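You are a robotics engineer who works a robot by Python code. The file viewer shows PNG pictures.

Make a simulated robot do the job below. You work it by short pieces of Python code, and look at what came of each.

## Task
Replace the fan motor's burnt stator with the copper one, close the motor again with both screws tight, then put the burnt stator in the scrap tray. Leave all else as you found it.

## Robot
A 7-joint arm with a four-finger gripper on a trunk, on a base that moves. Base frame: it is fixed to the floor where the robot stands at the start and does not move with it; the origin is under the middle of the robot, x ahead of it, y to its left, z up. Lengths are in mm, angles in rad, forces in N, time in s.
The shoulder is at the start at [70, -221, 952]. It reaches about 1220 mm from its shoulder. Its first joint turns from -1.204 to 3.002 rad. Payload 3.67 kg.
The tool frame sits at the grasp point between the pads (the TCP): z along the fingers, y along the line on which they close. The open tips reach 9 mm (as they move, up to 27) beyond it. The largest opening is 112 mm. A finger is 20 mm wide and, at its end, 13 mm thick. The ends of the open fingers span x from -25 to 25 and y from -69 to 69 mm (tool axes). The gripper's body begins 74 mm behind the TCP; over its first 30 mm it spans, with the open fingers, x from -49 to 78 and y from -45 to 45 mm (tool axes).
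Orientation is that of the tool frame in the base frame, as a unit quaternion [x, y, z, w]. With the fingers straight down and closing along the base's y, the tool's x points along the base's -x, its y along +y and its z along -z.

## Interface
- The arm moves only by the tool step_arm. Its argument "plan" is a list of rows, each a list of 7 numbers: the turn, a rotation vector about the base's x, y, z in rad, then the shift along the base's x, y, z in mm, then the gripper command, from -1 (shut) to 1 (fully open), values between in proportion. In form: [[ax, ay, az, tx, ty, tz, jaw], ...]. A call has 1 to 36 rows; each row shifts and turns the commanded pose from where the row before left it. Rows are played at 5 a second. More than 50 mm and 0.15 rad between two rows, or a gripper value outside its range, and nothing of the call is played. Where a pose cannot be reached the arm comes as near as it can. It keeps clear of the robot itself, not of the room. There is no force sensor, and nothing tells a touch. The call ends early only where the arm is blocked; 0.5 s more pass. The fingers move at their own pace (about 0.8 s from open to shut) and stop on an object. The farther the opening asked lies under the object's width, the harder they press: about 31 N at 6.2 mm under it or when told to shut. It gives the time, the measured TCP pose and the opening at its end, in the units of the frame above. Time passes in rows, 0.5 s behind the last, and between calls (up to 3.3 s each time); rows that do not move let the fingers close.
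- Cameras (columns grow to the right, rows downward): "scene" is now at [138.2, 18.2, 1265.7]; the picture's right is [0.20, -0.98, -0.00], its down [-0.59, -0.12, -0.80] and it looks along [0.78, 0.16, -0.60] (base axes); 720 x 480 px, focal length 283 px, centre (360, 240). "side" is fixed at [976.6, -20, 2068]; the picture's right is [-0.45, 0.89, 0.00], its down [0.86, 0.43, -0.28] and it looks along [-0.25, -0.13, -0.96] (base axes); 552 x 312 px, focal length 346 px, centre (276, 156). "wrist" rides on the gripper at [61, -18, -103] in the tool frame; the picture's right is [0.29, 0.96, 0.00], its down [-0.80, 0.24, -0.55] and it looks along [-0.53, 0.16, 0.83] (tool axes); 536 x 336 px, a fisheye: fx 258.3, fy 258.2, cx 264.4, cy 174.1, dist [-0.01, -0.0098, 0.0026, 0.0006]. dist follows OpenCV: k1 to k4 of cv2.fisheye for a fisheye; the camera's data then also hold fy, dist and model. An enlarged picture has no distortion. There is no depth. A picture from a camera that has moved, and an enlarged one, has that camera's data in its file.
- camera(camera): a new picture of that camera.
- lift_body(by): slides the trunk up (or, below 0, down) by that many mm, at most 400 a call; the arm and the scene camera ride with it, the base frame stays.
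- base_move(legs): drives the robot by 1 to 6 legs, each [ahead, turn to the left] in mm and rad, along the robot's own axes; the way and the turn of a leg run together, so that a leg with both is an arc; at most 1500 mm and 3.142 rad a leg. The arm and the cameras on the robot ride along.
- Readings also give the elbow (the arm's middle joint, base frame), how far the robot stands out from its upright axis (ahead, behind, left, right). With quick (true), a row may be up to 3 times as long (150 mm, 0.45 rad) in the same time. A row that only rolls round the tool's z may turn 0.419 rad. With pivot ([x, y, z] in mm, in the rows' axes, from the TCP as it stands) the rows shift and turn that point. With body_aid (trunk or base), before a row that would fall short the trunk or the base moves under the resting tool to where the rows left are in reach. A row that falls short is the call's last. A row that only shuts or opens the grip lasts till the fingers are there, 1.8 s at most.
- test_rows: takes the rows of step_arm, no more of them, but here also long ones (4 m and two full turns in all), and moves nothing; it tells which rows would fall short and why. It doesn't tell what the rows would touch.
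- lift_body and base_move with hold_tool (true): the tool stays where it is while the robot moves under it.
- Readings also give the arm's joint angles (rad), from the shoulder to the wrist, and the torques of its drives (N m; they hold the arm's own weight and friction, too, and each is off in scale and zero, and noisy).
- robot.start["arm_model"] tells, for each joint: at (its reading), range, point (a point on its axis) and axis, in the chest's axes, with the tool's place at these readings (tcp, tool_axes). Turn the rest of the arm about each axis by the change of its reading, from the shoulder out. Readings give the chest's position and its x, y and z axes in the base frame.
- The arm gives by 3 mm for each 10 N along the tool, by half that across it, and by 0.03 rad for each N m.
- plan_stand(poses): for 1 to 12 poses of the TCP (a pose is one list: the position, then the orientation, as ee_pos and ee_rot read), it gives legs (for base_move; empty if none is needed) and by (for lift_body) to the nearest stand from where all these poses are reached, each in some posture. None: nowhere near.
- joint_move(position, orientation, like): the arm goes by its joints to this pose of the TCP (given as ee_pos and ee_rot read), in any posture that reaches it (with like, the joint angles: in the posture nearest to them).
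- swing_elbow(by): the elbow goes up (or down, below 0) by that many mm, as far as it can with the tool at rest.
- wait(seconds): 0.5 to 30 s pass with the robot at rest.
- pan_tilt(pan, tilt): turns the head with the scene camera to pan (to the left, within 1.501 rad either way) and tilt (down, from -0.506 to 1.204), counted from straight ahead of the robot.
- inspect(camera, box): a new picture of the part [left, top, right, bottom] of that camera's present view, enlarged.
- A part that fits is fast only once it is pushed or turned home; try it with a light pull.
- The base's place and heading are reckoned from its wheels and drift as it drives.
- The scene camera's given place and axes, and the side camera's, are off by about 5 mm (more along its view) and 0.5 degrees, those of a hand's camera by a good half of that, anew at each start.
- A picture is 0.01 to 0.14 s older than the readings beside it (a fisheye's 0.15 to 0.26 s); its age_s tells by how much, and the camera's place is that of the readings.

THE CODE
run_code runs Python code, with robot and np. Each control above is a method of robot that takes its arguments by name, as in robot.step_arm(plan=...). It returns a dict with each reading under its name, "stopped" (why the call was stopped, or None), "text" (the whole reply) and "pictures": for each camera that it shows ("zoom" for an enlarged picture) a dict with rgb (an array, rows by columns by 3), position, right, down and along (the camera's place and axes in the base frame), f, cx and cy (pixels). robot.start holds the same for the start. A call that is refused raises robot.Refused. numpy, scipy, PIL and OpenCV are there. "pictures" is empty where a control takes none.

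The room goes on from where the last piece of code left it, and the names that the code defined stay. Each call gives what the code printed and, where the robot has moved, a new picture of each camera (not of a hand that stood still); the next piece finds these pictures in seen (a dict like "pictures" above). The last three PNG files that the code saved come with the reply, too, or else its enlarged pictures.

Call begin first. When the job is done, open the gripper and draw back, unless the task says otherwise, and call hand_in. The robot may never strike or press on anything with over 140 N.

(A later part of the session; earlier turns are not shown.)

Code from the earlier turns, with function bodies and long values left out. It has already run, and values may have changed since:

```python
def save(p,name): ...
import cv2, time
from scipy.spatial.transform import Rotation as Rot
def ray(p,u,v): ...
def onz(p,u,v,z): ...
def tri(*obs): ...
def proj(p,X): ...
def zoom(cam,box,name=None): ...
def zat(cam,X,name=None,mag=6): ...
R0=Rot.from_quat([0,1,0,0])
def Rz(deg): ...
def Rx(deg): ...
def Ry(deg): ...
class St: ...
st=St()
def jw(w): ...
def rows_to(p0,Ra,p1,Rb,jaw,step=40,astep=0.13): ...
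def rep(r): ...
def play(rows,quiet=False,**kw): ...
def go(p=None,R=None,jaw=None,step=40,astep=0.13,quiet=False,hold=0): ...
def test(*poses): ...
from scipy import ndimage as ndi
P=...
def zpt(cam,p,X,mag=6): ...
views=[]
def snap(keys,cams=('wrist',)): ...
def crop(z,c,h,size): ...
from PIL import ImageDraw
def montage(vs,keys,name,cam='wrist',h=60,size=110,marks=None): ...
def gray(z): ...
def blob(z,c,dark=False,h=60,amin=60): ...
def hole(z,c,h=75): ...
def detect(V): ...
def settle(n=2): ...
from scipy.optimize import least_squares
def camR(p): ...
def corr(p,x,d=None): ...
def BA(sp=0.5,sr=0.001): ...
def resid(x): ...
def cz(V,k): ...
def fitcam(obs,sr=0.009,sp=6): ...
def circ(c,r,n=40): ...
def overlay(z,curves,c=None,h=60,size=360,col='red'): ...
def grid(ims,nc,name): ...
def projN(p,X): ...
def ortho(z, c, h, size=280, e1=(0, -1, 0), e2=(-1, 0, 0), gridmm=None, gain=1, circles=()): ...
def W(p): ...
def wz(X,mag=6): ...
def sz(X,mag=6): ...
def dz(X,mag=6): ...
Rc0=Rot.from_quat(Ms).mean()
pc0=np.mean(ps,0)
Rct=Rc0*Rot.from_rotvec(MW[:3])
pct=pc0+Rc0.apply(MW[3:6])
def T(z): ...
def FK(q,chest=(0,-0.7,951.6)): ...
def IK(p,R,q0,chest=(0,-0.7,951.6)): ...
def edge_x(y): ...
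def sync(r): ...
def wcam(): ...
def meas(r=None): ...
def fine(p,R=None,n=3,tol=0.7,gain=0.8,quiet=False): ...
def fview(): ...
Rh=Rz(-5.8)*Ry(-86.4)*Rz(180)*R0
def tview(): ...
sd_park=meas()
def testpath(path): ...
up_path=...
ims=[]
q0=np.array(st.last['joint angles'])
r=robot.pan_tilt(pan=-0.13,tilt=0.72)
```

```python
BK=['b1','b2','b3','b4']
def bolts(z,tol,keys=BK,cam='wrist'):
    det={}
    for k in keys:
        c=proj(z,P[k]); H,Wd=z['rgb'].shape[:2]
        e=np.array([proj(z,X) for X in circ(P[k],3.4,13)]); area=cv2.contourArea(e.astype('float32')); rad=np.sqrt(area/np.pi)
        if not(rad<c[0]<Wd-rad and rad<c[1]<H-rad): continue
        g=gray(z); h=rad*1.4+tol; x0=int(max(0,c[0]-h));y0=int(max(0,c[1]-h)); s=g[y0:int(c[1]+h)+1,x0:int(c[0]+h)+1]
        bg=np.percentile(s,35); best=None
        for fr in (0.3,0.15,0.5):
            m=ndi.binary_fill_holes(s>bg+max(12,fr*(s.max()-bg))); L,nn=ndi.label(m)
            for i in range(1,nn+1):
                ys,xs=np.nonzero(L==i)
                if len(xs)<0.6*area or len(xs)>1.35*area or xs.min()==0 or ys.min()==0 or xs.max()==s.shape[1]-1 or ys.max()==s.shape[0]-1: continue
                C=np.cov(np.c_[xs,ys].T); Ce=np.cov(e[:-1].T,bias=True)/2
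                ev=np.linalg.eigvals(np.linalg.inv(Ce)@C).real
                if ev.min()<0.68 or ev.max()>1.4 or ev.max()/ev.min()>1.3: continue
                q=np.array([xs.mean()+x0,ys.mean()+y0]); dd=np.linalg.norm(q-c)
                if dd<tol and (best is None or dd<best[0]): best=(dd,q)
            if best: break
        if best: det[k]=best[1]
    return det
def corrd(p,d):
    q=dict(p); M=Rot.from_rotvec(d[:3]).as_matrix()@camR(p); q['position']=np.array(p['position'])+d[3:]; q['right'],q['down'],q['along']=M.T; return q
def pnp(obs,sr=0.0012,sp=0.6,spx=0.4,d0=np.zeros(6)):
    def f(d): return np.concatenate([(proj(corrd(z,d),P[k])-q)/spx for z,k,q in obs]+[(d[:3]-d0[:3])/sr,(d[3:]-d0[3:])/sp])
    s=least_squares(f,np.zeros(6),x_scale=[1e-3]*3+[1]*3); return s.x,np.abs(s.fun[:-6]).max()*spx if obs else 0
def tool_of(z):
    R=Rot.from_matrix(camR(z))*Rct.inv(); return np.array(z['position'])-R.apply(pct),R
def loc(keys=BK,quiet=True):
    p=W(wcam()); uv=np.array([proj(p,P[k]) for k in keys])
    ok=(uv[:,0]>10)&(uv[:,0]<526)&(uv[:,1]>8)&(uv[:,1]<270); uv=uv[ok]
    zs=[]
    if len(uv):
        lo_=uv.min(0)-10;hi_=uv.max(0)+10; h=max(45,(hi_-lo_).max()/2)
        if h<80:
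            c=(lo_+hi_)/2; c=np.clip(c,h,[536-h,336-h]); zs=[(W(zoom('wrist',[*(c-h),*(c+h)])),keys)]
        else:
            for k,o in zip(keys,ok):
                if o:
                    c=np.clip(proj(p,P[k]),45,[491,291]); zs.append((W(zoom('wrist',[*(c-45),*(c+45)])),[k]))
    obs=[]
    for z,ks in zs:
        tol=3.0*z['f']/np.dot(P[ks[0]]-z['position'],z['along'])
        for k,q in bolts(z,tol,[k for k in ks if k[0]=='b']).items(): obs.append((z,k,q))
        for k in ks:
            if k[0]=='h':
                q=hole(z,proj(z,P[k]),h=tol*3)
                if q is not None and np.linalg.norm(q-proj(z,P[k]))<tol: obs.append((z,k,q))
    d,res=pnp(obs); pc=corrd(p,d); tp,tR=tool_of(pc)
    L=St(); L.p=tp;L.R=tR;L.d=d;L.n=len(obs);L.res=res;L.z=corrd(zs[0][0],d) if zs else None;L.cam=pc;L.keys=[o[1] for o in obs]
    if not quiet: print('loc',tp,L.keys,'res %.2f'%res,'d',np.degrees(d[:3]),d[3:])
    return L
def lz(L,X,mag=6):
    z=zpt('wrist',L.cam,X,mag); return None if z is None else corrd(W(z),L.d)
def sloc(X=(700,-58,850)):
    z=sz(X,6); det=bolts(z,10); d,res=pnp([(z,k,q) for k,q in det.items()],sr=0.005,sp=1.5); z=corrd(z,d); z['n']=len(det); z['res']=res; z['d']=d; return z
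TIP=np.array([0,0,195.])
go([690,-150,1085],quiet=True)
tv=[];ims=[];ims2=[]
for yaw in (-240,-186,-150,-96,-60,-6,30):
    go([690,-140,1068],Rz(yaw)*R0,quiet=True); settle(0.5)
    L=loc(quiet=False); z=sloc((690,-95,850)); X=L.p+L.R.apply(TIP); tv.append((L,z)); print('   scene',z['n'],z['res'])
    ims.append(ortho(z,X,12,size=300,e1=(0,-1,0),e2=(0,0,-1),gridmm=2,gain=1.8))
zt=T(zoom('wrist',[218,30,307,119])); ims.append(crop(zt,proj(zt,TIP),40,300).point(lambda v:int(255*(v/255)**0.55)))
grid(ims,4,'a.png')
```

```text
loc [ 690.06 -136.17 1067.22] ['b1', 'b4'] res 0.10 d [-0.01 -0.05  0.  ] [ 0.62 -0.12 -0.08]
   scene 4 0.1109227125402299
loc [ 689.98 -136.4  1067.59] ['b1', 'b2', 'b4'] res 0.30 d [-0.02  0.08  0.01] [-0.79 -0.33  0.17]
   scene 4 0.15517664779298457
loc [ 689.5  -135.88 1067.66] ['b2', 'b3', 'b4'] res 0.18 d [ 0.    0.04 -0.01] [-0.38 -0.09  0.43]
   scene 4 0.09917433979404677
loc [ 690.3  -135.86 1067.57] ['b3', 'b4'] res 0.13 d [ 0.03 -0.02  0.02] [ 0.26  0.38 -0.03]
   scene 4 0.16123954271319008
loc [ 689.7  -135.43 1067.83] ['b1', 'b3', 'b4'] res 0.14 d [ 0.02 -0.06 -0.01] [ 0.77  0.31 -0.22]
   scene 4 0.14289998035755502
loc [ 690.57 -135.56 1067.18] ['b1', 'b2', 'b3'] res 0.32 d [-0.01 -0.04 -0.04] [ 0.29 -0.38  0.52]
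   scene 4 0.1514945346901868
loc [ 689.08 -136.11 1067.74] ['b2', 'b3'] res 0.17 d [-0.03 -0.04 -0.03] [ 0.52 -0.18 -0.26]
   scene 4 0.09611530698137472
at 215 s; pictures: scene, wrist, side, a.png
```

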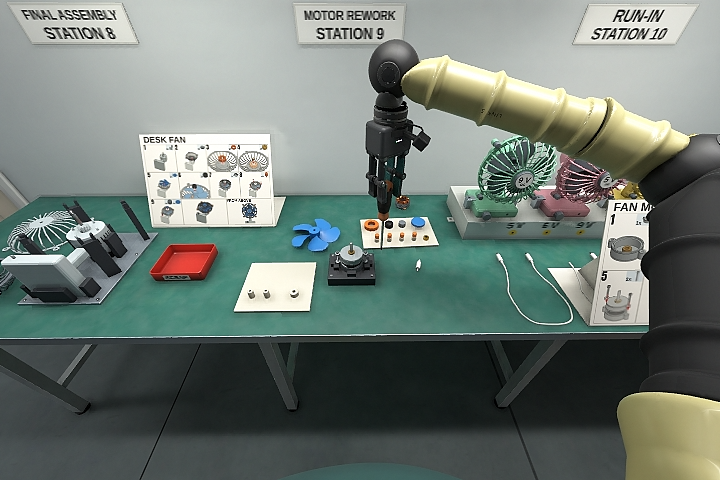

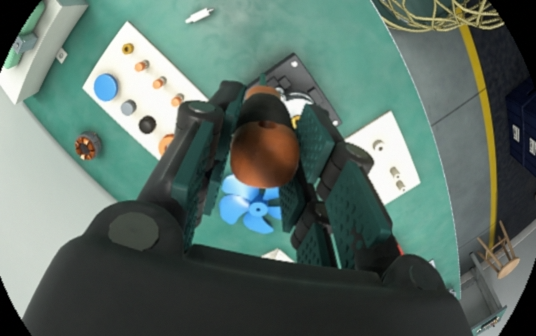

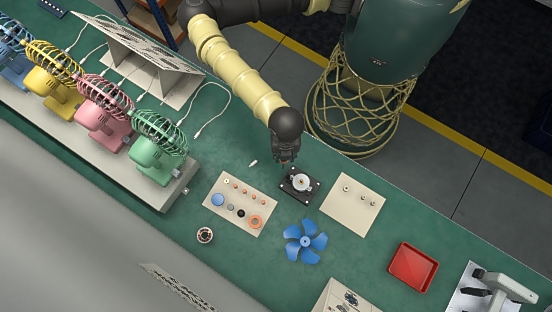

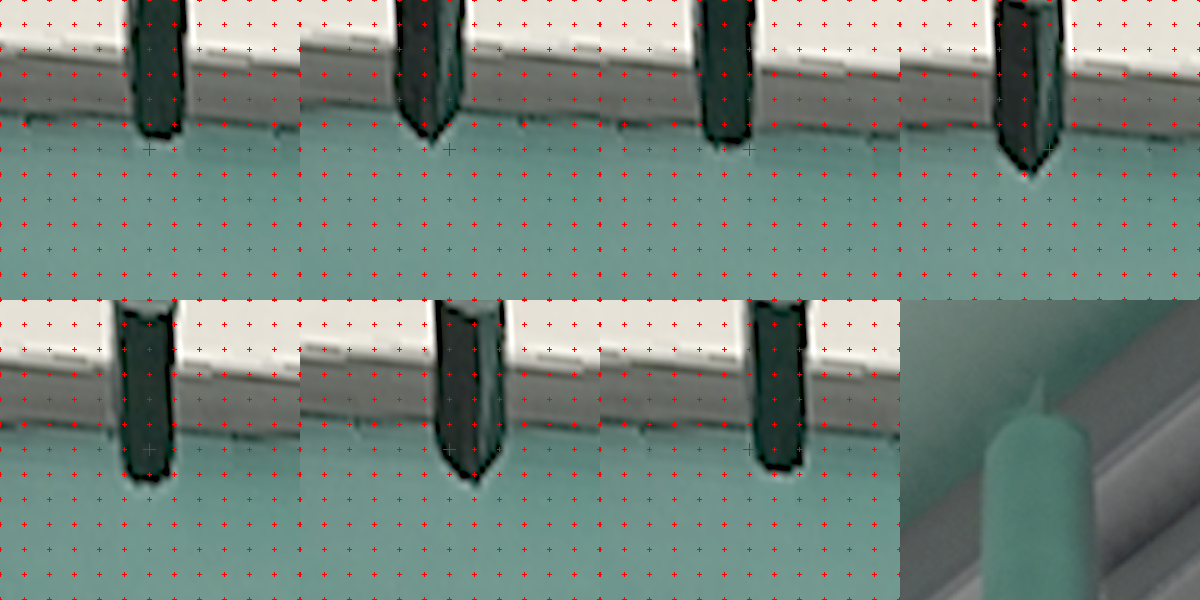

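```python
marks=[(159,None),(131,144),(127,None),(131,177),(148,None),(175,186),(181,None)]
def fit_tip(tv,marks,T0):
    def f(t):
        res=[]
        for (L,z),(u,v) in zip(tv,marks):
            X0=L.p+L.R.apply(T0); Xm=X0+np.array([0,-(u-149.5)/12.5,-((v or 150)-149.5)/12.5])
            e=proj(z,L.p+L.R.apply(t[:3]))-proj(z,Xm)
            res.append((e[0]+t[3])/2.3)
            if v: res.append(e[1]/2.3/2)
        res.append(t[3]/2.3*0.3)
        return res
    s=least_squares(f,np.r_[T0,0]); print(s.x,s.fun); return s.x[:3]
TIP=fit_tip(tv,marks,np.array([0,0,195.]))
zt=T(zoom('wrist',[218,30,307,119]))
PH=-10
def tipcurves(t,ph):
    cs=[]
    for a in np.radians(ph+np.arange(4)*90):
        u=np.array([np.cos(a),np.sin(a),0]); cs.append([t,t+3*u-[0,0,4],t+3*u-[0,0,14]])
    cs.append(circ(t-[0,0,14],3)); return cs
overlay(zt,tipcurves(TIP,PH),proj(zt,TIP),40,600).point(lambda v:int(255*(v/255)**0.7)).save('a.png')
```

```text
[  1.77  -1.43 196.14   0.72] [-0.05  0.14 -0.07 -0.19  0.15  0.04 -0.05 -0.04  0.03  0.01  0.09]
at 215 s; pictures: a.png
```

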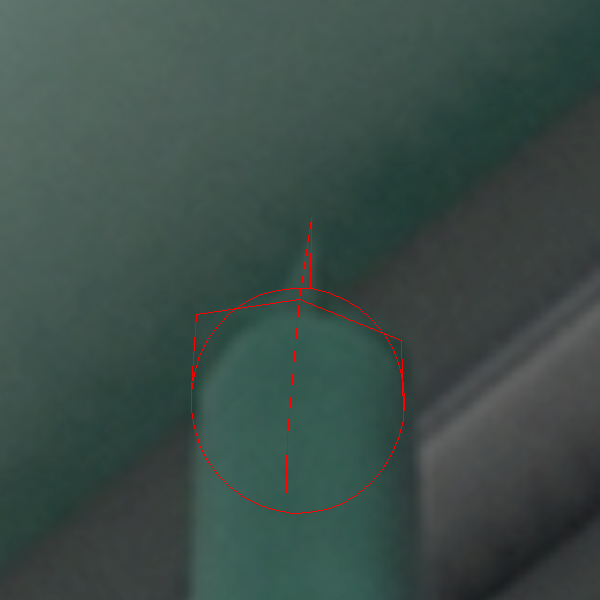

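```python
TIP=np.array([1.6,-1.25,196.0])
st.yaw=30.
def Ryaw(y): return Rz(y)*R0
st.tilt=Rot.identity()
def roll_rows(dyaw,dz=0,astep=0.14,pt=None):
    pt=TIP if pt is None else pt
    n=int(max(1,np.ceil(abs(np.radians(dyaw))/astep))); rows=[]; R=st.R
    for i in range(n):
        R2=Rz(dyaw/n)*R; dp=R.apply(pt)-R2.apply(pt)+[0,0,dz/n]
        rows.append([0,0,float(np.radians(dyaw/n)),*map(float,dp),float(st.jaw)]); R=R2
    return rows
def roll(dyaw,dz=0,astep=0.14,pt=None,quiet=True):
    r=play(roll_rows(dyaw,dz,astep,pt),quiet); st.yaw+=dyaw; return r
def align(X,pt=None,n=5,tol=0.3,ztol=0.6,keys=BK,quiet=False,gain=0.9):
    pt=TIP if pt is None else pt
    for i in range(n+1):
        L=loc(keys); e=np.array(X)-(L.p+L.R.apply(pt))
        if not quiet: print('  align',i,e,L.keys,'tilt',np.degrees(L.R.apply([0,0,1])[:2]))
        if (np.hypot(*e[:2])<tol and abs(e[2])<ztol) or i==n: break
        go(st.p+gain*e,quiet=True,hold=2)
    L.e=e; return L
def look(X,name='a.png',L=None,h=14,extra=[]):
    L=L or loc(); z=sloc(); zz=lz(L,X)
    a=ortho(z,X,h,size=420,e1=(0,-1,0),e2=(0,0,-1),gridmm=2,gain=1.4)
    b=ortho(zz,X,h*0.7,size=420,gridmm=2,gain=1.5)
    grid([a,b]+extra,2,name); return z,zz
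roll(-226,dz=0)
X=P['scrR']+[0,0,12]
go(X-st.R.apply(TIP)+[0,-4,0],step=15,quiet=True)
L=align(X,n=1)
X=P['scrR']+[0,0,2.5]
go(st.p+[0,0,-9.5],step=3,quiet=True)
L=align(X); print(st.yaw,st.last['joint angles'])
look(P['scrR'],L=L);
```

```text
align 0 [ 0.4  -1.17  0.45] ['b1', 'b2', 'b4'] tilt [-0.27 -0.18]
  align 1 [ 0.21 -0.88 -0.03] ['b1', 'b2', 'b4'] tilt [-0.22 -0.1 ]
  align 0 [ 1.85  0.64 -1.11] ['b1', 'b2', 'b4'] tilt [-0.13 -0.11]
  align 1 [0.02 0.27 0.81] ['b1', 'b2', 'b4'] tilt [-0.24 -0.2 ]
  align 2 [-0.11 -0.55  1.27] ['b1', 'b2', 'b4'] tilt [-0.26 -0.15]
  align 3 [-0.29 -0.14 -0.77] ['b1', 'b2', 'b4'] tilt [-0.12 -0.12]
  align 4 [-0.72  0.45  0.05] ['b1', 'b2', 'b4'] tilt [-0.18 -0.05]
  align 5 [ 0.45 -0.01 -0.17] ['b1', 'b2', 'b4'] tilt [-0.28 -0.13]
-196.0 [2.084, 0.654, 1.311, 1.826, 1.977, 1.539, 1.386]
at 228 s; pictures: scene, wrist, side, a.png
```

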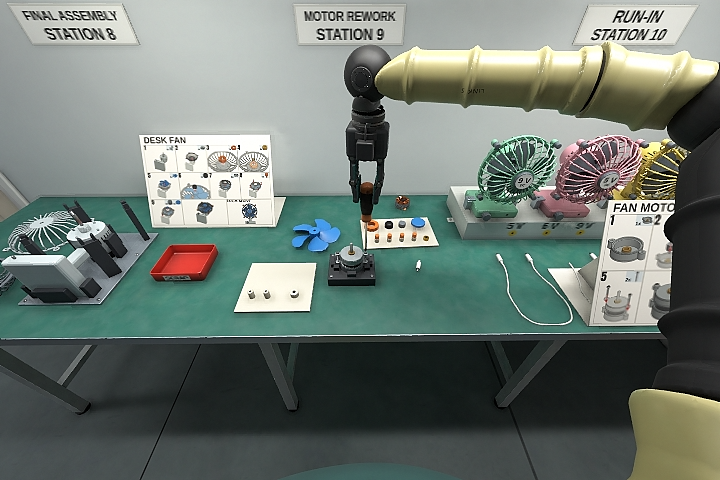

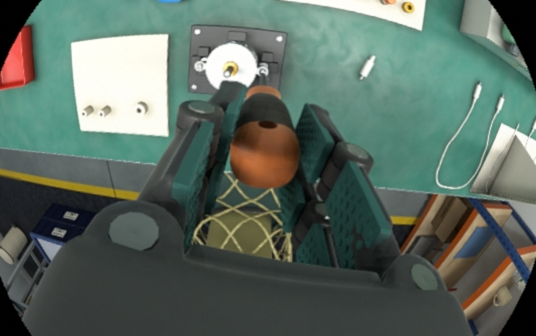

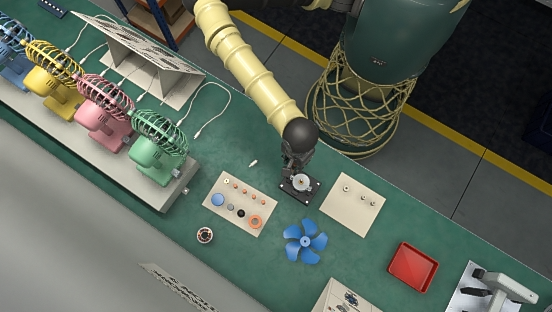

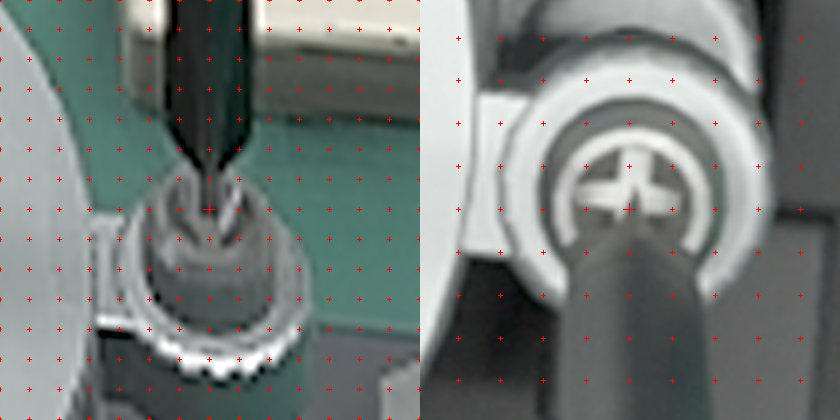

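```python
def tipz(L): return L.p+L.R.apply(TIP)
z0=st.p[2]
for i in range(6):
    r=go(st.p+[0,0,-1.5],quiet=True,hold=1); L=loc()
    print('cmd dz %.1f'%(st.p[2]-z0),'tip',tipz(L)-P['scrR'],'ee z',r['ee_pos'][2],np.array(r['joint torques']))
look(P['scrR'],L=L);
```

```text
cmd dz -1.5 tip [-0.26 -0.35  1.24] ee z 1059.8 [40.44 -5.49 20.1  -8.15 -0.3   0.03  0.05]
cmd dz -3.0 tip [-0.53 -1.09 -0.5 ] ee z 1058.1 [40.6  -6.09 20.21 -7.8  -0.25  0.    0.08]
cmd dz -4.5 tip [-0.21 -0.31 -2.59] ee z 1056.2 [40.52 -5.95 20.37 -7.88 -0.19  0.01  0.05]
cmd dz -6.0 tip [-0.05 -0.27 -3.7 ] ee z 1056.4 [39.81 -5.5  19.63 -7.8  -0.08  0.11  0.04]
cmd dz -7.5 tip [-0.04 -0.27 -3.9 ] ee z 1056.3 [38.5  -5.75 18.7  -6.95 -0.39 -0.02  0.13]
cmd dz -9.0 tip [-0.37 -0.29 -3.8 ] ee z 1054.8 [36.76 -5.77 17.1  -6.   -0.16  0.15  0.08]
at 232 s; pictures: scene, wrist, side, a.png
```

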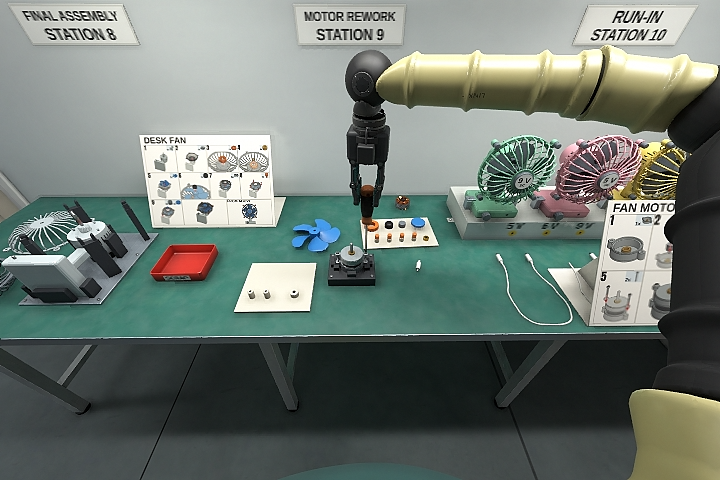

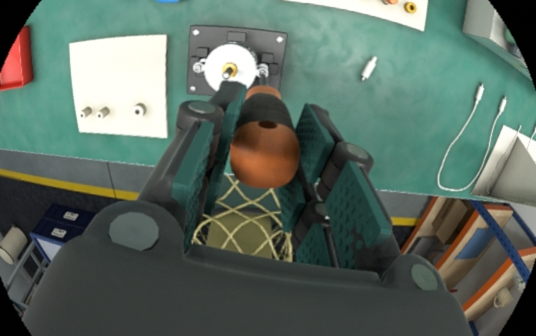

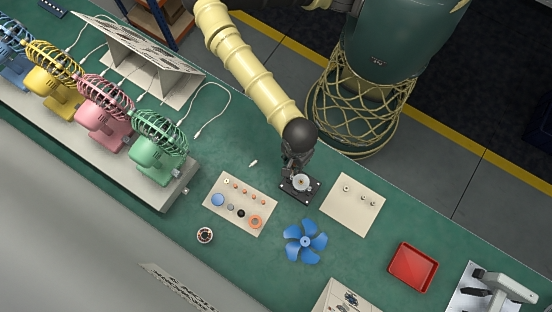

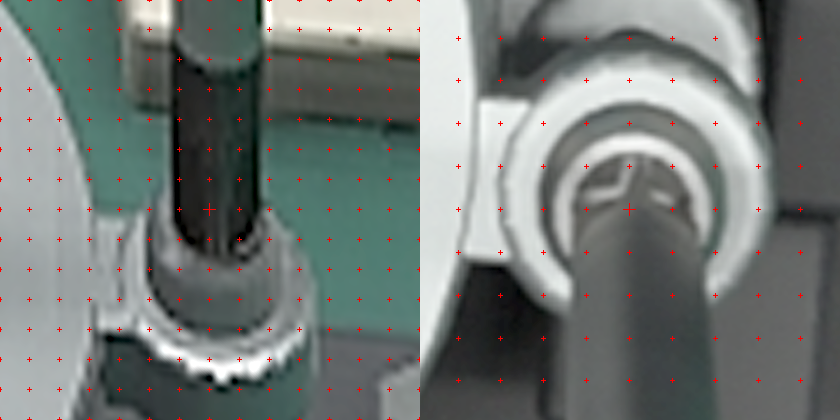

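```python
def yaw_of(R):
    v=-R.apply([1,0,0]); return np.degrees(np.arctan2(v[1],v[0]))
def wrap(a,m=360): return (a+m/2)%m-m/2
def stat(S,L=None):
    L=L or loc(); r=st.last
    print('yaw %.0f'%st.yaw,'lag %.2f'%wrap(yaw_of(L.R)-yaw_of(st.R)),'tip',tipz(L)-P[S],'cmdz %.1f'%(st.p[2]-196-P[S][2]),'n',L.n,'w',r['gripper_width'],'tau',np.array(r['joint torques']))
    return L
go(st.p+[0,0,-1.5],quiet=True)
for da in (4,4,4,8,10,20):
    roll(da); L=stat('scrR')
look(P['scrR'],L=L);
```

```text
yaw -192 lag -0.28 tip [-1.32 -2.03 -4.24] cmdz -7.4 n 1 w 31.5 tau [33.45 -6.16 15.55 -5.58  0.26  0.13  0.03]
yaw -188 lag -0.98 tip [ 0.59 -0.84 -4.02] cmdz -7.4 n 3 w 31.5 tau [35.84 -6.37 16.52 -5.41 -0.32 -0.18 -0.3 ]
yaw -184 lag -0.77 tip [ 0.41 -0.68 -4.07] cmdz -7.4 n 2 w 31.5 tau [33.88 -7.42 15.44 -4.54  0.09 -0.02 -0.31]
yaw -176 lag -0.84 tip [ 0.59 -0.73 -3.53] cmdz -7.4 n 3 w 31.5 tau [36.53 -6.89 16.55 -5.6  -0.22  0.08 -0.16]
yaw -166 lag -0.43 tip [ 0.38 -0.64 -4.21] cmdz -7.4 n 2 w 31.5 tau [35.38 -6.13 16.6  -5.22 -0.23 -0.15  0.02]
yaw -146 lag -0.02 tip [-0.55 -2.05 -3.65] cmdz -7.4 n 1 w 31.5 tau [34.22 -5.7  15.6  -4.8  -0.36 -0.2   0.07]
at 237 s; pictures: scene, wrist, side, a.png
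```

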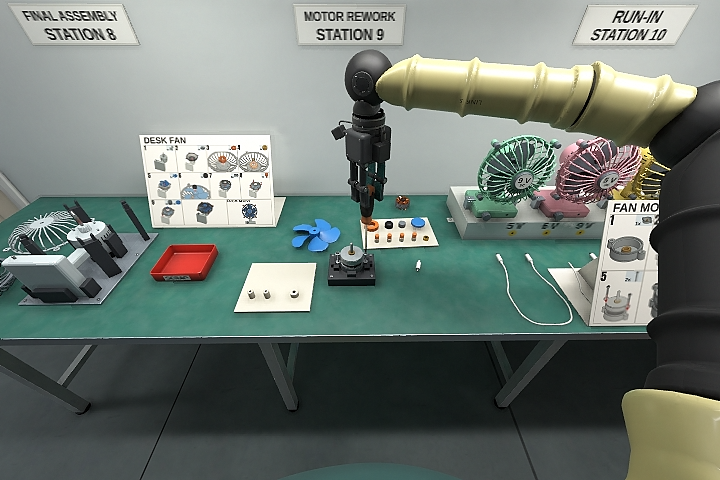

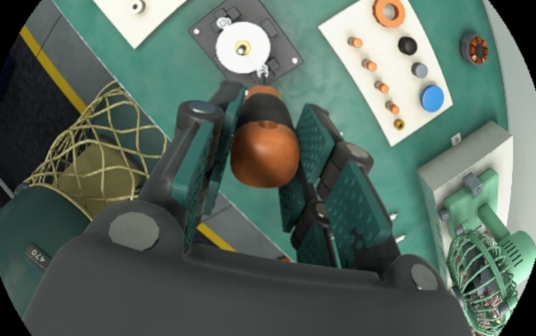

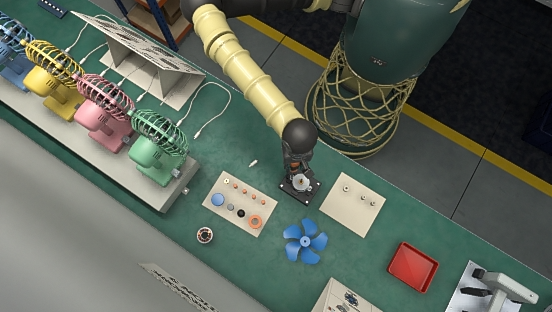

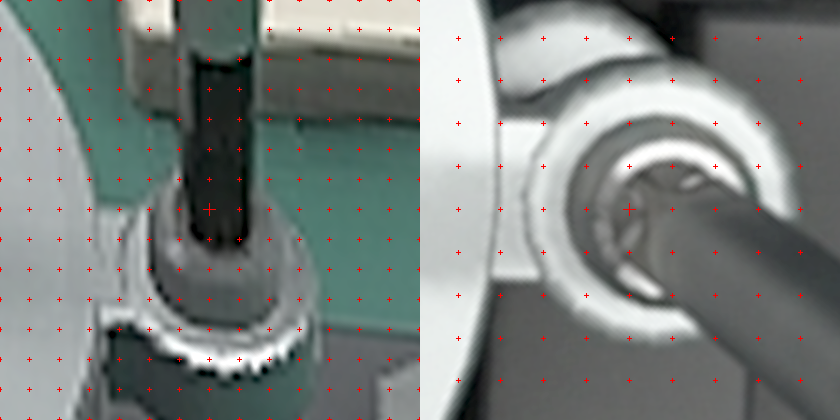

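```python
go(st.p+[0,0,1.0],quiet=True)
roll(90,dz=0.2); stat('scrR'); roll(85,dz=0.2); L=stat('scrR')
go(st.p+[0,0,10],step=3,quiet=True,hold=1); L=stat('scrR')
look(P['scrR'],L=L);
```

```text
yaw -56 lag -0.08 tip [-0.07  1.42 -4.11] cmdz -6.2 n 1 w 31.5 tau [37.88 -4.79 17.72 -4.9  -0.15  0.15  0.17]
yaw 29 lag -0.15 tip [ 0.6  -0.44 -3.8 ] cmdz -6.0 n 3 w 31.5 tau [37.86 -3.62 17.16 -3.54 -0.46 -0.42  0.1 ]
yaw 29 lag -0.04 tip [0.95 0.48 2.5 ] cmdz 4.0 n 3 w 31.5 tau [42.84 -3.56 20.84 -5.03 -0.29  0.02  0.12]
at 244 s; pictures: scene, wrist, side, a.png
```

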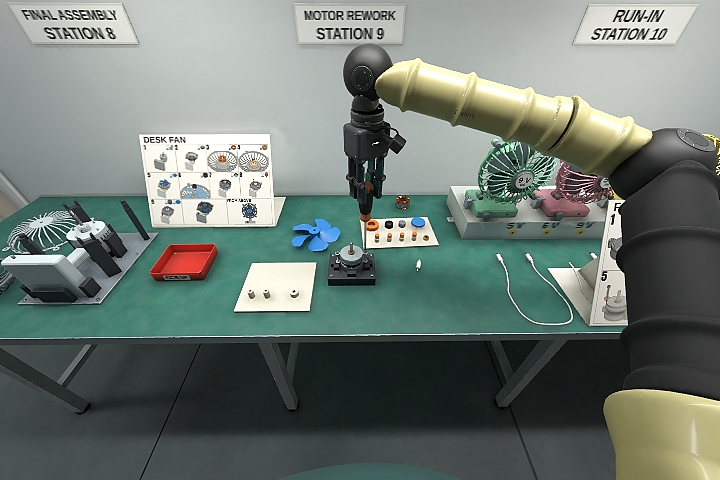

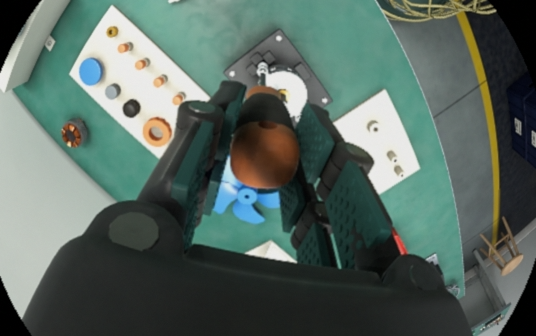

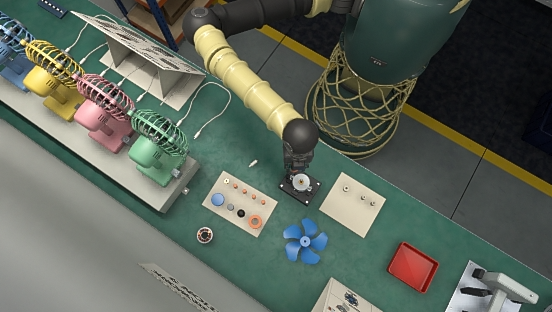

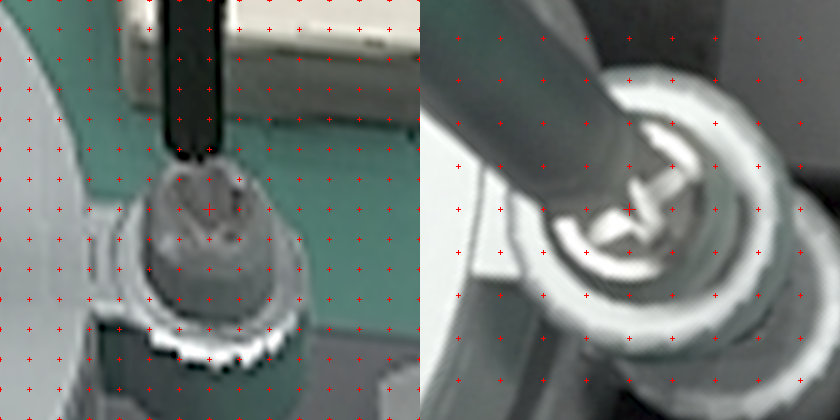

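```python
H={'scrR':0.4,'scrL':0.0}   # head's rise over its tight place
def engage(S,verbose=False,press=3.2):
    X=P[S]+[0,0,H[S]+2.5]
    L=align(X,n=3,tol=0.55,ztol=0.9,quiet=not verbose); e=L.e
    go(st.p+[0,0,e[2]-6.3-press],step=2,quiet=True,hold=1)
    L=loc(); dep=tipz(L)[2]-P[S][2]-H[S]
    print(' engage err',e,'depth %.1f'%dep,'n',L.n,'tau1',st.last['joint torques'][0])
    return L,dep
roll(-275)
L,dep=engage('scrR',True)
look(P['scrR'],L=L);
```

```text
align 0 [-0.11 -0.26 -0.54] ['b1', 'b3', 'b4'] tilt [-0.11  0.05]
 engage err [-0.11 -0.26 -0.54] depth -3.9 n 3 tau1 35.09
at 253 s; pictures: scene, wrist, side, a.png
```

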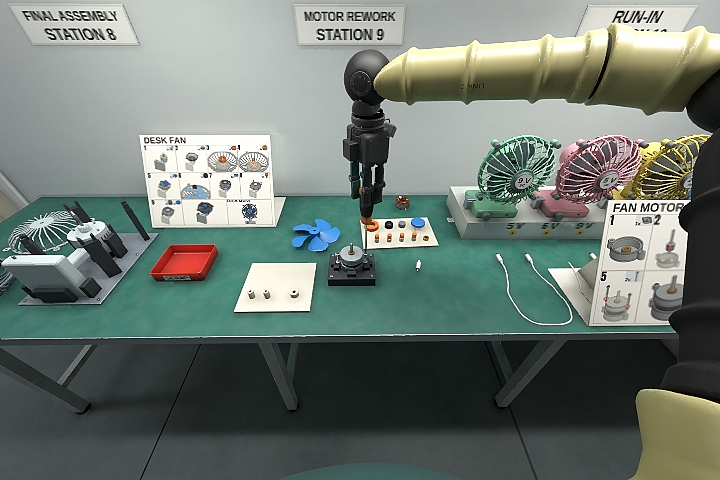

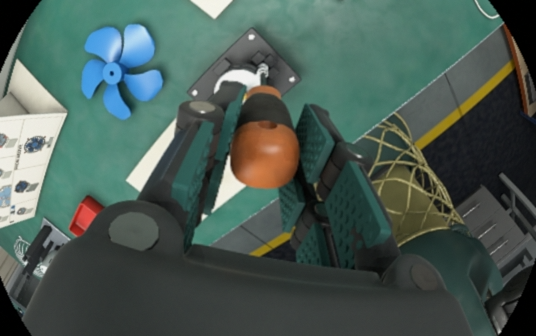

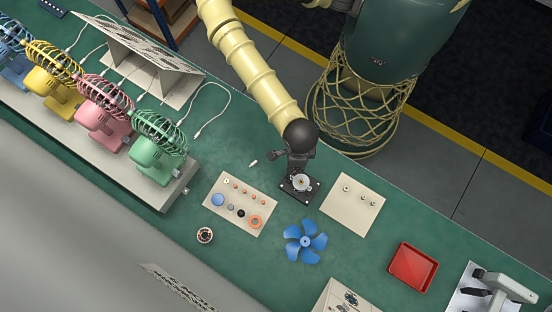

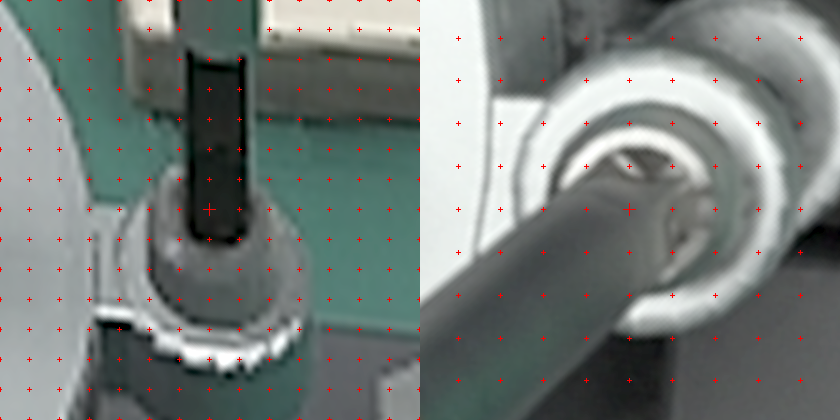

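```python
NS={'scrR':225/360,'scrL':0}
def side_im(S,h=14,size=280,dz=0):
    z=sloc(); return ortho(z,P[S]+[0,0,dz],h,size=size,e1=(0,-1,0),e2=(0,0,-1),gridmm=2,gain=1.4)
def unscrew(S,n,first_engaged=True,rise=0.5):
    ims=[]
    for i in range(n):
        if i>0 or not first_engaged:
            roll(-275); L,dep=engage(S)
            if dep>-2.6: print('not seated'); ims.append(side_im(S)); break
        roll(275,dz=rise); NS[S]+=0.75; L=stat(S)
        H[S]=tipz(L)[2]-P[S][2]+3.9
        go(st.p+[0,0,10.5],step=3.5,quiet=True,hold=1); ims.append(side_im(S)); print('turns',NS[S],'H %.2f'%H[S])
    grid(ims,min(4,len(ims)),'a.png')
unscrew('scrR',3)
```

```text
yaw 29 lag -0.22 tip [ 0.81  0.18 -3.94] cmdz -5.5 n 2 w 31.5 tau [36.08 -4.36 15.72 -3.82 -0.17 -0.2   0.08]
turns 1.375 H -0.04
 engage err [-0.09 -0.1   0.15] depth -3.5 n 3 tau1 32.78
yaw 29 lag -0.01 tip [-0.07 -2.19 -3.14] cmdz -5.3 n 1 w 31.5 tau [35.78 -3.78 15.35 -3.49 -0.38 -0.21  0.2 ]
turns 2.125 H 0.76
 engage err [-0.32 -0.36  0.49] depth -2.7 n 3 tau1 35.23
yaw 29 lag -0.15 tip [ 0.47 -2.04 -2.43] cmdz -2.6 n 1 w 31.5 tau [37.05 -3.59 17.29 -4.25 -0.13  0.06  0.17]
turns 2.875 H 1.47
at 298 s; pictures: scene, wrist, side, a.png
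```

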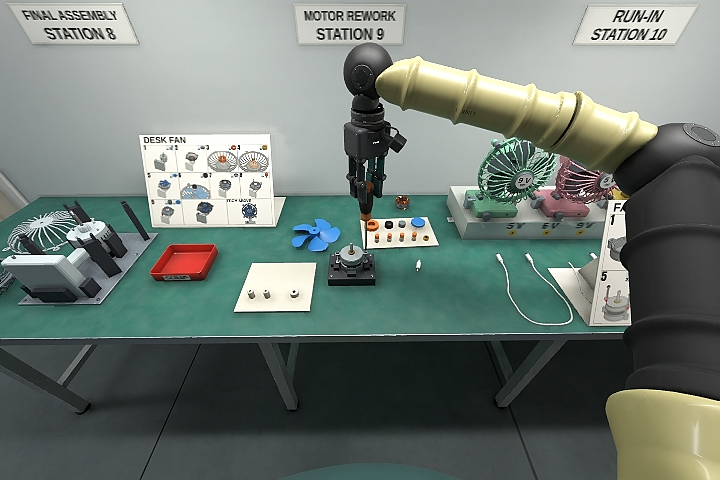

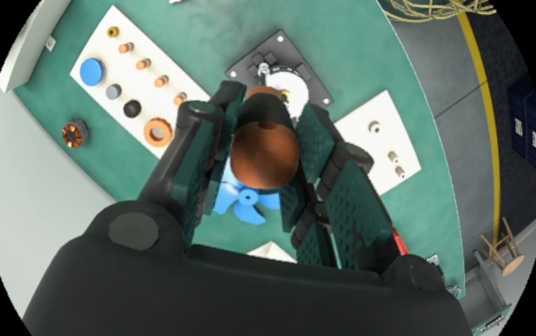

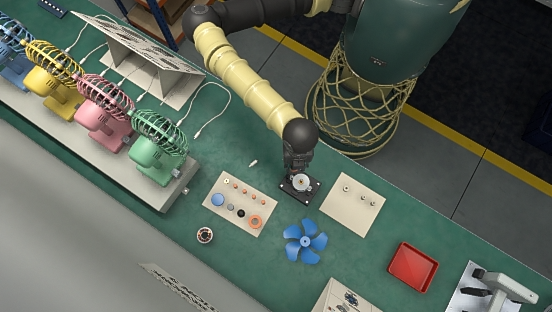

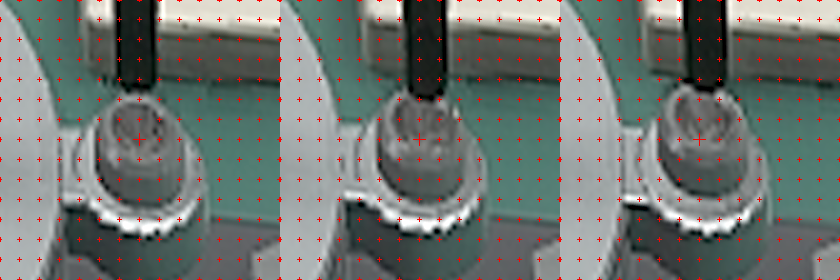

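```python
for i in range(3):
    L=loc(quiet=False); print(tipz(L)-P['scrR'])
overlay(L.z,[circ(P[k],3.4) for k in BK]).save('a.png')
z=cz(views[5],'b4'); ims=[ortho(cz(views[i],k),P[k],6,size=240,gridmm=1) for i in (3,5) for k in BK]; grid(ims,4,'b.png')
```

```text
loc [ 698.62  -95.   1062.21] ['b2', 'b3', 'b4'] res 0.67 d [-0.03 -0.09 -0.04] [ 1.4   0.1  -2.05]
[ 1.67 -1.19  2.81]
loc [ 698.62  -95.01 1062.23] ['b2', 'b3', 'b4'] res 0.66 d [-0.03 -0.09 -0.04] [ 1.4   0.09 -2.03]
[ 1.67 -1.19  2.83]
loc [ 698.62  -95.   1062.19] ['b2', 'b3', 'b4'] res 0.66 d [-0.03 -0.09 -0.04] [ 1.4   0.1  -2.07]
[ 1.67 -1.18  2.79]
at 298 s; pictures: a.png, b.png
```

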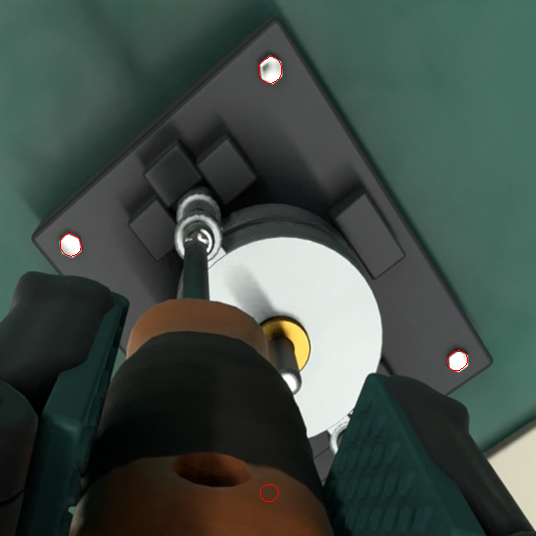

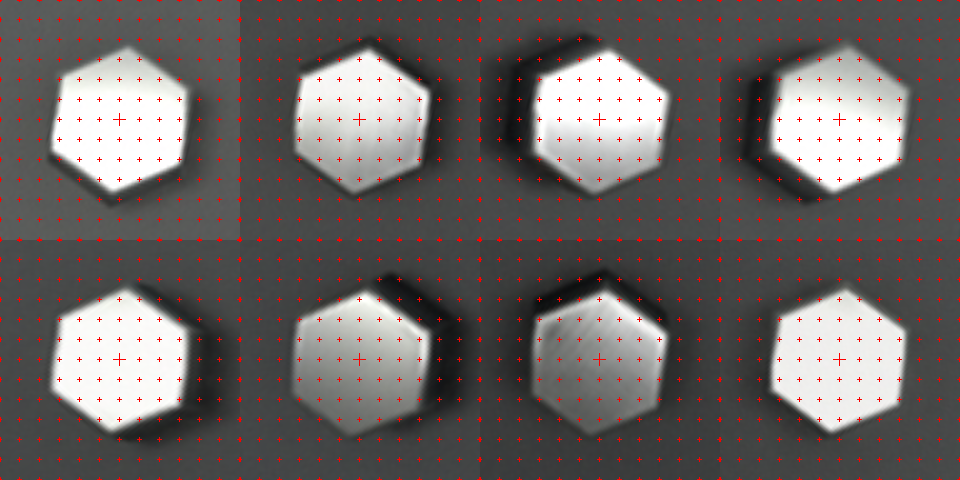

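```python
def loc(keys=BK,quiet=True):
    r=robot.camera(camera='wrist'); p0=r['pictures']['wrist']; p=W(p0)
    rr=r if 'ee_pos' in r else st.last
    Rm=Rot.from_matrix(camR(p0))*Rc0.inv()
    d0=np.r_[0,0,0,0.5*(np.array(rr['ee_pos'])+Rm.apply(pc0)-p0['position'])]
    uv=np.array([proj(p,P[k]) for k in keys])
    ok=(uv[:,0]>10)&(uv[:,0]<526)&(uv[:,1]>8)&(uv[:,1]<270); uv=uv[ok]
    zs=[]
    if len(uv):
        lo_=uv.min(0)-10;hi_=uv.max(0)+10; h=max(45,(hi_-lo_).max()/2)
        if h<80:
            c=(lo_+hi_)/2; c=np.clip(c,h,[536-h,336-h]); zs=[(W(zoom('wrist',[*(c-h),*(c+h)])),keys)]
        else:
            for k,o in zip(keys,ok):
                if o:
                    c=np.clip(proj(p,P[k]),45,[491,291]); zs.append((W(zoom('wrist',[*(c-45),*(c+45)])),[k]))
    obs=[]
    for z,ks in zs:
        tol=4.5*z['f']/np.dot(P[ks[0]]-z['position'],z['along']); zc=corrd(z,d0)
        for k,q in bolts(zc,tol,[k for k in ks if k[0]=='b']).items(): obs.append((z,k,q))
        for k in ks:
            if k[0]=='h':
                q=hole(zc,proj(zc,P[k]),h=tol*2.2)
                if q is not None and np.linalg.norm(q-proj(zc,P[k]))<tol: obs.append((z,k,q))
    while True:
        d,res=pnp(obs,sp=0.7,spx=0.25,d0=d0)
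        if res<1.0 or len(obs)<2: break
        cs=[pnp(obs[:i]+obs[i+1:],sp=0.7,spx=0.25,d0=d0) for i in range(len(obs))]
        i=int(np.argmin([np.linalg.norm(np.r_[(c[0]-d0)[:3]/0.0012,(c[0]-d0)[3:]/0.7])+c[1]*4 for c in cs])); obs.pop(i)
    pc=corrd(p,d); tp,tR=tool_of(pc)
    L=St(); L.p=tp;L.R=tR;L.d=d;L.n=len(obs);L.res=res;L.z=corrd(zs[0][0],d) if zs else None;L.cam=pc;L.keys=[o[1] for o in obs]
    if not quiet: print('loc',tp,L.keys,'res %.2f'%res,'d',np.degrees(d[:3]),d[3:],'ee',rr['ee_pos'])
    return L
print(robot.camera(camera='wrist').keys())
L=loc(quiet=False)
H['scrR']=2.0
def unscrew(S,n,first_engaged=True,rise=0.5):
    ims=[]
    for i in range(n):
        if i>0 or not first_engaged:
            roll(-275); L,dep=engage(S)
            if dep>-2.6: print('not seated'); ims.append(side_im(S)); break
        roll(275,dz=rise); NS[S]+=0.75; L=stat(S)
        H[S]=0.7*NS[S]
        go(st.p+[0,0,10.5],step=3.5,quiet=True,hold=1); ims.append(side_im(S)); print('turns',NS[S],'H %.2f'%H[S],'meas %.2f'%(tipz(L)[2]-P[S][2]+3.9))
    grid(ims,min(4,len(ims)),'a.png')
unscrew('scrR',2,False)
```

```text
dict_keys(['stopped', 'text', 'taken', 'pictures'])
loc [ 698.93  -94.89 1061.49] ['b2', 'b3', 'b4'] res 0.33 d [-0.04 -0.04 -0.04] [ 1.81  0.22 -2.72] ee [698.5, -94.1, 1064.1]
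 engage err [ 0.47 -0.24 -0.74] depth -4.0 n 3 tau1 34.59
yaw 29 lag -0.41 tip [ 1.16 -0.36 -1.39] cmdz -2.3 n 3 w 31.5 tau [36.56 -4.34 16.62 -3.27 -0.19 -0.64  0.15]
turns 3.625 H 2.54 meas 2.51
 engage err [-0.02 -0.24  0.3 ] depth -3.7 n 3 tau1 34.11
yaw 29 lag -0.11 tip [ 0.35 -1.87 -0.8 ] cmdz -1.1 n 1 w 31.5 tau [38.52 -2.89 18.14 -4.53 -0.37 -0.09  0.09]
turns 4.375 H 3.06 meas 3.10
at 335 s; pictures: scene, wrist, side, a.png
```

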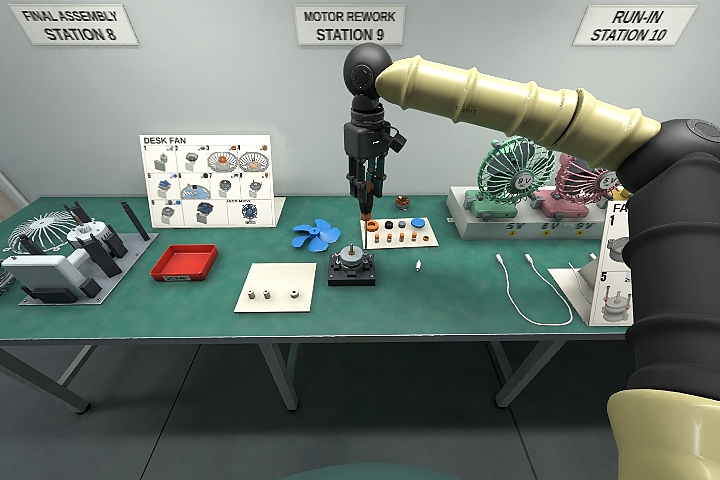

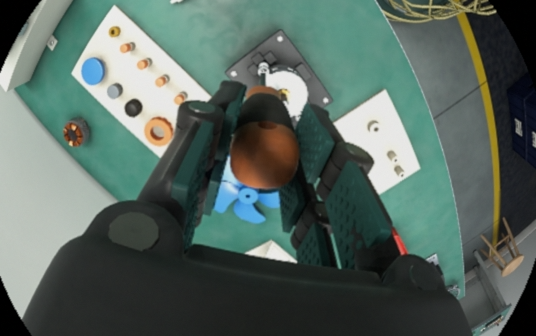

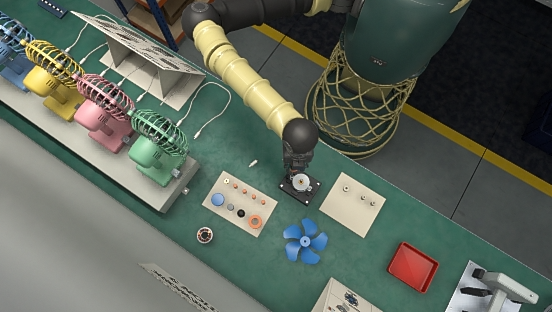

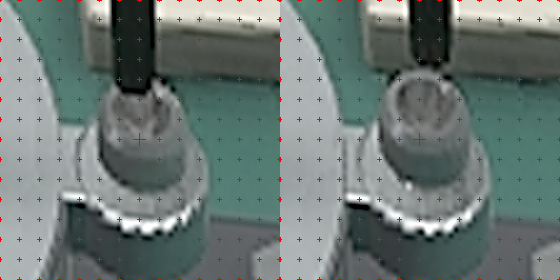

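```python
def hexfit(z,k,tol=4.5,s=8):
    h=tol+5; size=int(2*h*s); H_,W_=z['rgb'].shape[:2]; c=proj(z,P[k])
    if not(5<c[0]<W_-5 and 5<c[1]<H_-5): return None
    t=(np.arange(size)-(size-1)/2)/s; A,B_=np.meshgrid(t,t)
    X=P[k]+A[...,None]*np.array([1.,0,0])+B_[...,None]*np.array([0,1.,0]); u,v=projN(z,X)
    g=cv2.remap(gray(z).astype('float32'),u.astype('float32'),v.astype('float32'),cv2.INTER_CUBIC,borderMode=cv2.BORDER_REPLICATE)
    g=cv2.GaussianBlur(g,(0,0),1.0); gx=cv2.Sobel(g,cv2.CV_32F,1,0)/8*s; gy=cv2.Sobel(g,cv2.CV_32F,0,1)/8*s
    E=[]
    for j in range(6):
        a=np.radians(-6.3+30+60*j); nn=np.array([np.cos(a),np.sin(a)]); tt=np.array([-nn[1],nn[0]])
        gn=-(gx*nn[0]+gy*nn[1]); gn=np.sqrt(np.maximum(gn,0)+1)-1; acc=0
        for w in np.linspace(-1.2,1.2,7):
            o=(3.2*nn+w*tt)*s; acc=acc+cv2.warpAffine(gn.astype('float32'),np.float32([[1,0,o[0]],[0,1,o[1]]]),(size,size),flags=cv2.INTER_LINEAR|cv2.WARP_INVERSE_MAP)
        E.append(acc/7)
    E=np.array(E); S_=cv2.GaussianBlur(E.mean(0),(0,0),1.0); S_[np.hypot(A,B_)>tol]=0
    i,j=np.unravel_index(S_.argmax(),S_.shape); e=np.sort(E[:,i,j])
    if e[1]<2.5 or S_[i,j]<5: return None
    def sub(a,b,c): return 0 if min(a,c)<=0 else 0.5*(a-c)/(a-2*b+c)
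    x=t[j]+sub(*S_[i,j-1:j+2])/s; y=t[i]+sub(*S_[i-1:i+2,j])/s
    return proj(z,P[k]+[x,y,0]),np.array([x,y]),S_[i,j],e[0]
for i in (1,3,5,6,7,9):
    print(i,[ (k,None) if (r:=hexfit(cz(views[i],k),k)) is None else (k,np.round(r[1],2).tolist(),round(float(r[2]),1)) for k in BK if ('wrist',k) in views[i]['z']])
bolts_old=bolts
def bolts(z,tol,keys=BK,cam='wrist'):
    det={}
    for k in keys:
        r=hexfit(z,k)
        if r is not None: det[k]=r[0]
    return det
L=loc(quiet=False); z=sloc(); print(z['n'],z['res'])
```

```text
1 [('b1', [0.05, -0.02], 11.4), ('b2', [-0.01, 0.02], 16.3), ('b3', [-0.1, 0.03], 12.0), ('b4', [-0.06, -0.04], 12.6)]
3 [('b1', [-0.02, -0.04], 15.7), ('b2', [-0.05, -0.07], 14.9), ('b3', [-0.07, 0.03], 15.2), ('b4', [0.01, 0.02], 14.7)]
5 [('b1', [-0.02, -0.02], 16.1), ('b2', [-0.14, -0.03], 11.8), ('b3', [-0.09, 0.11], 12.1), ('b4', [-0.02, 0.06], 15.9)]
6 [('b2', [-0.78, 0.35], 9.3), ('b3', [-0.73, -0.03], 10.1), ('b4', [-0.23, 0.01], 13.1)]
7 [('b1', [-0.01, -0.02], 14.5), ('b2', [-0.04, -0.08], 14.8), ('b3', [-0.06, 0.05], 15.9), ('b4', [0.07, 0.08], 14.0)]
9 [('b1', None), ('b2', [0.06, -0.04], 13.8), ('b4', [-0.03, -0.01], 9.4)]
loc [ 699.24  -94.66 1065.08] ['b2', 'b3', 'b4'] res 0.17 d [ 0.   -0.01  0.02] [ 0.41  0.6  -0.73] ee [699.0, -94.0, 1065.3]
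4 0.12094115314766896
at 335 s; pictures: 650_zoom.png, 652_zoom.png
```

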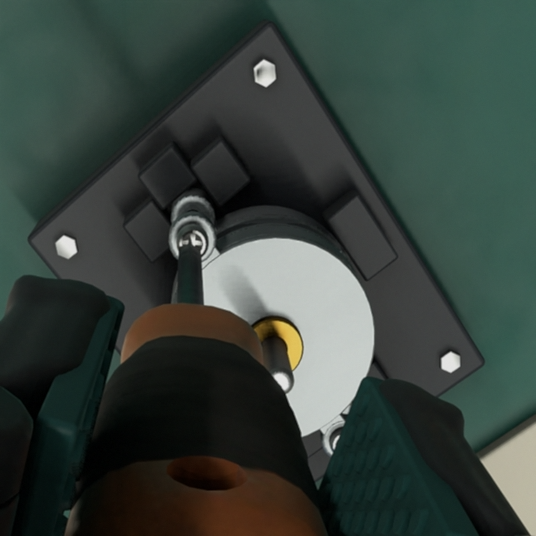

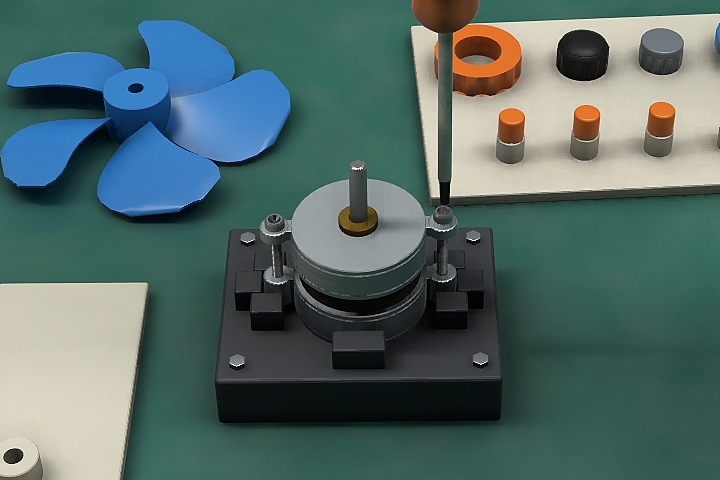

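```python
def unscrew(S,n,first_engaged=False,rise=0.5,press=2.6):
    ims=[]
    for i in range(n):
        if i>0 or not first_engaged:
            roll(-275); L,dep=engage(S,press=press)
            if dep>-2.6: print('not seated'); ims.append(side_im(S)); break
        roll(275,dz=rise); NS[S]+=0.75; L=stat(S)
        m=tipz(L)[2]-P[S][2]+3.9; H[S]=m if L.n>=3 else H[S]+rise
        go(st.p+[0,0,10.5],step=3.5,quiet=True,hold=1); ims.append(side_im(S,dz=2)); print('turns',NS[S],'expected %.2f'%(0.7*NS[S]),'meas %.2f'%m)
        if 0.7*NS[S]-m>0.9: print('rise has stopped?'); break
    grid(ims,min(4,len(ims)),'a.png')
unscrew('scrR',3)
```

```text
engage err [-0.25  0.25  0.53] depth -3.6 n 3 tau1 35.17
yaw 29 lag -0.75 tip [ 0.81 -0.13 -0.11] cmdz 1.1 n 3 w 31.5 tau [37.62 -5.2  17.1  -3.94 -0.19 -0.46  0.15]
turns 5.125 expected 3.59 meas 3.79
 engage err [-0.11 -0.23  0.61] depth -4.3 n 3 tau1 37.07
yaw 29 lag -0.02 tip [ 0.81 -2.69 -0.78] cmdz 2.5 n 1 w 31.5 tau [37.53 -3.42 17.51 -4.05  0.01  0.14  0.16]
turns 5.875 expected 4.11 meas 3.12
rise has stopped?
at 372 s; pictures: scene, wrist, side, a.png
```

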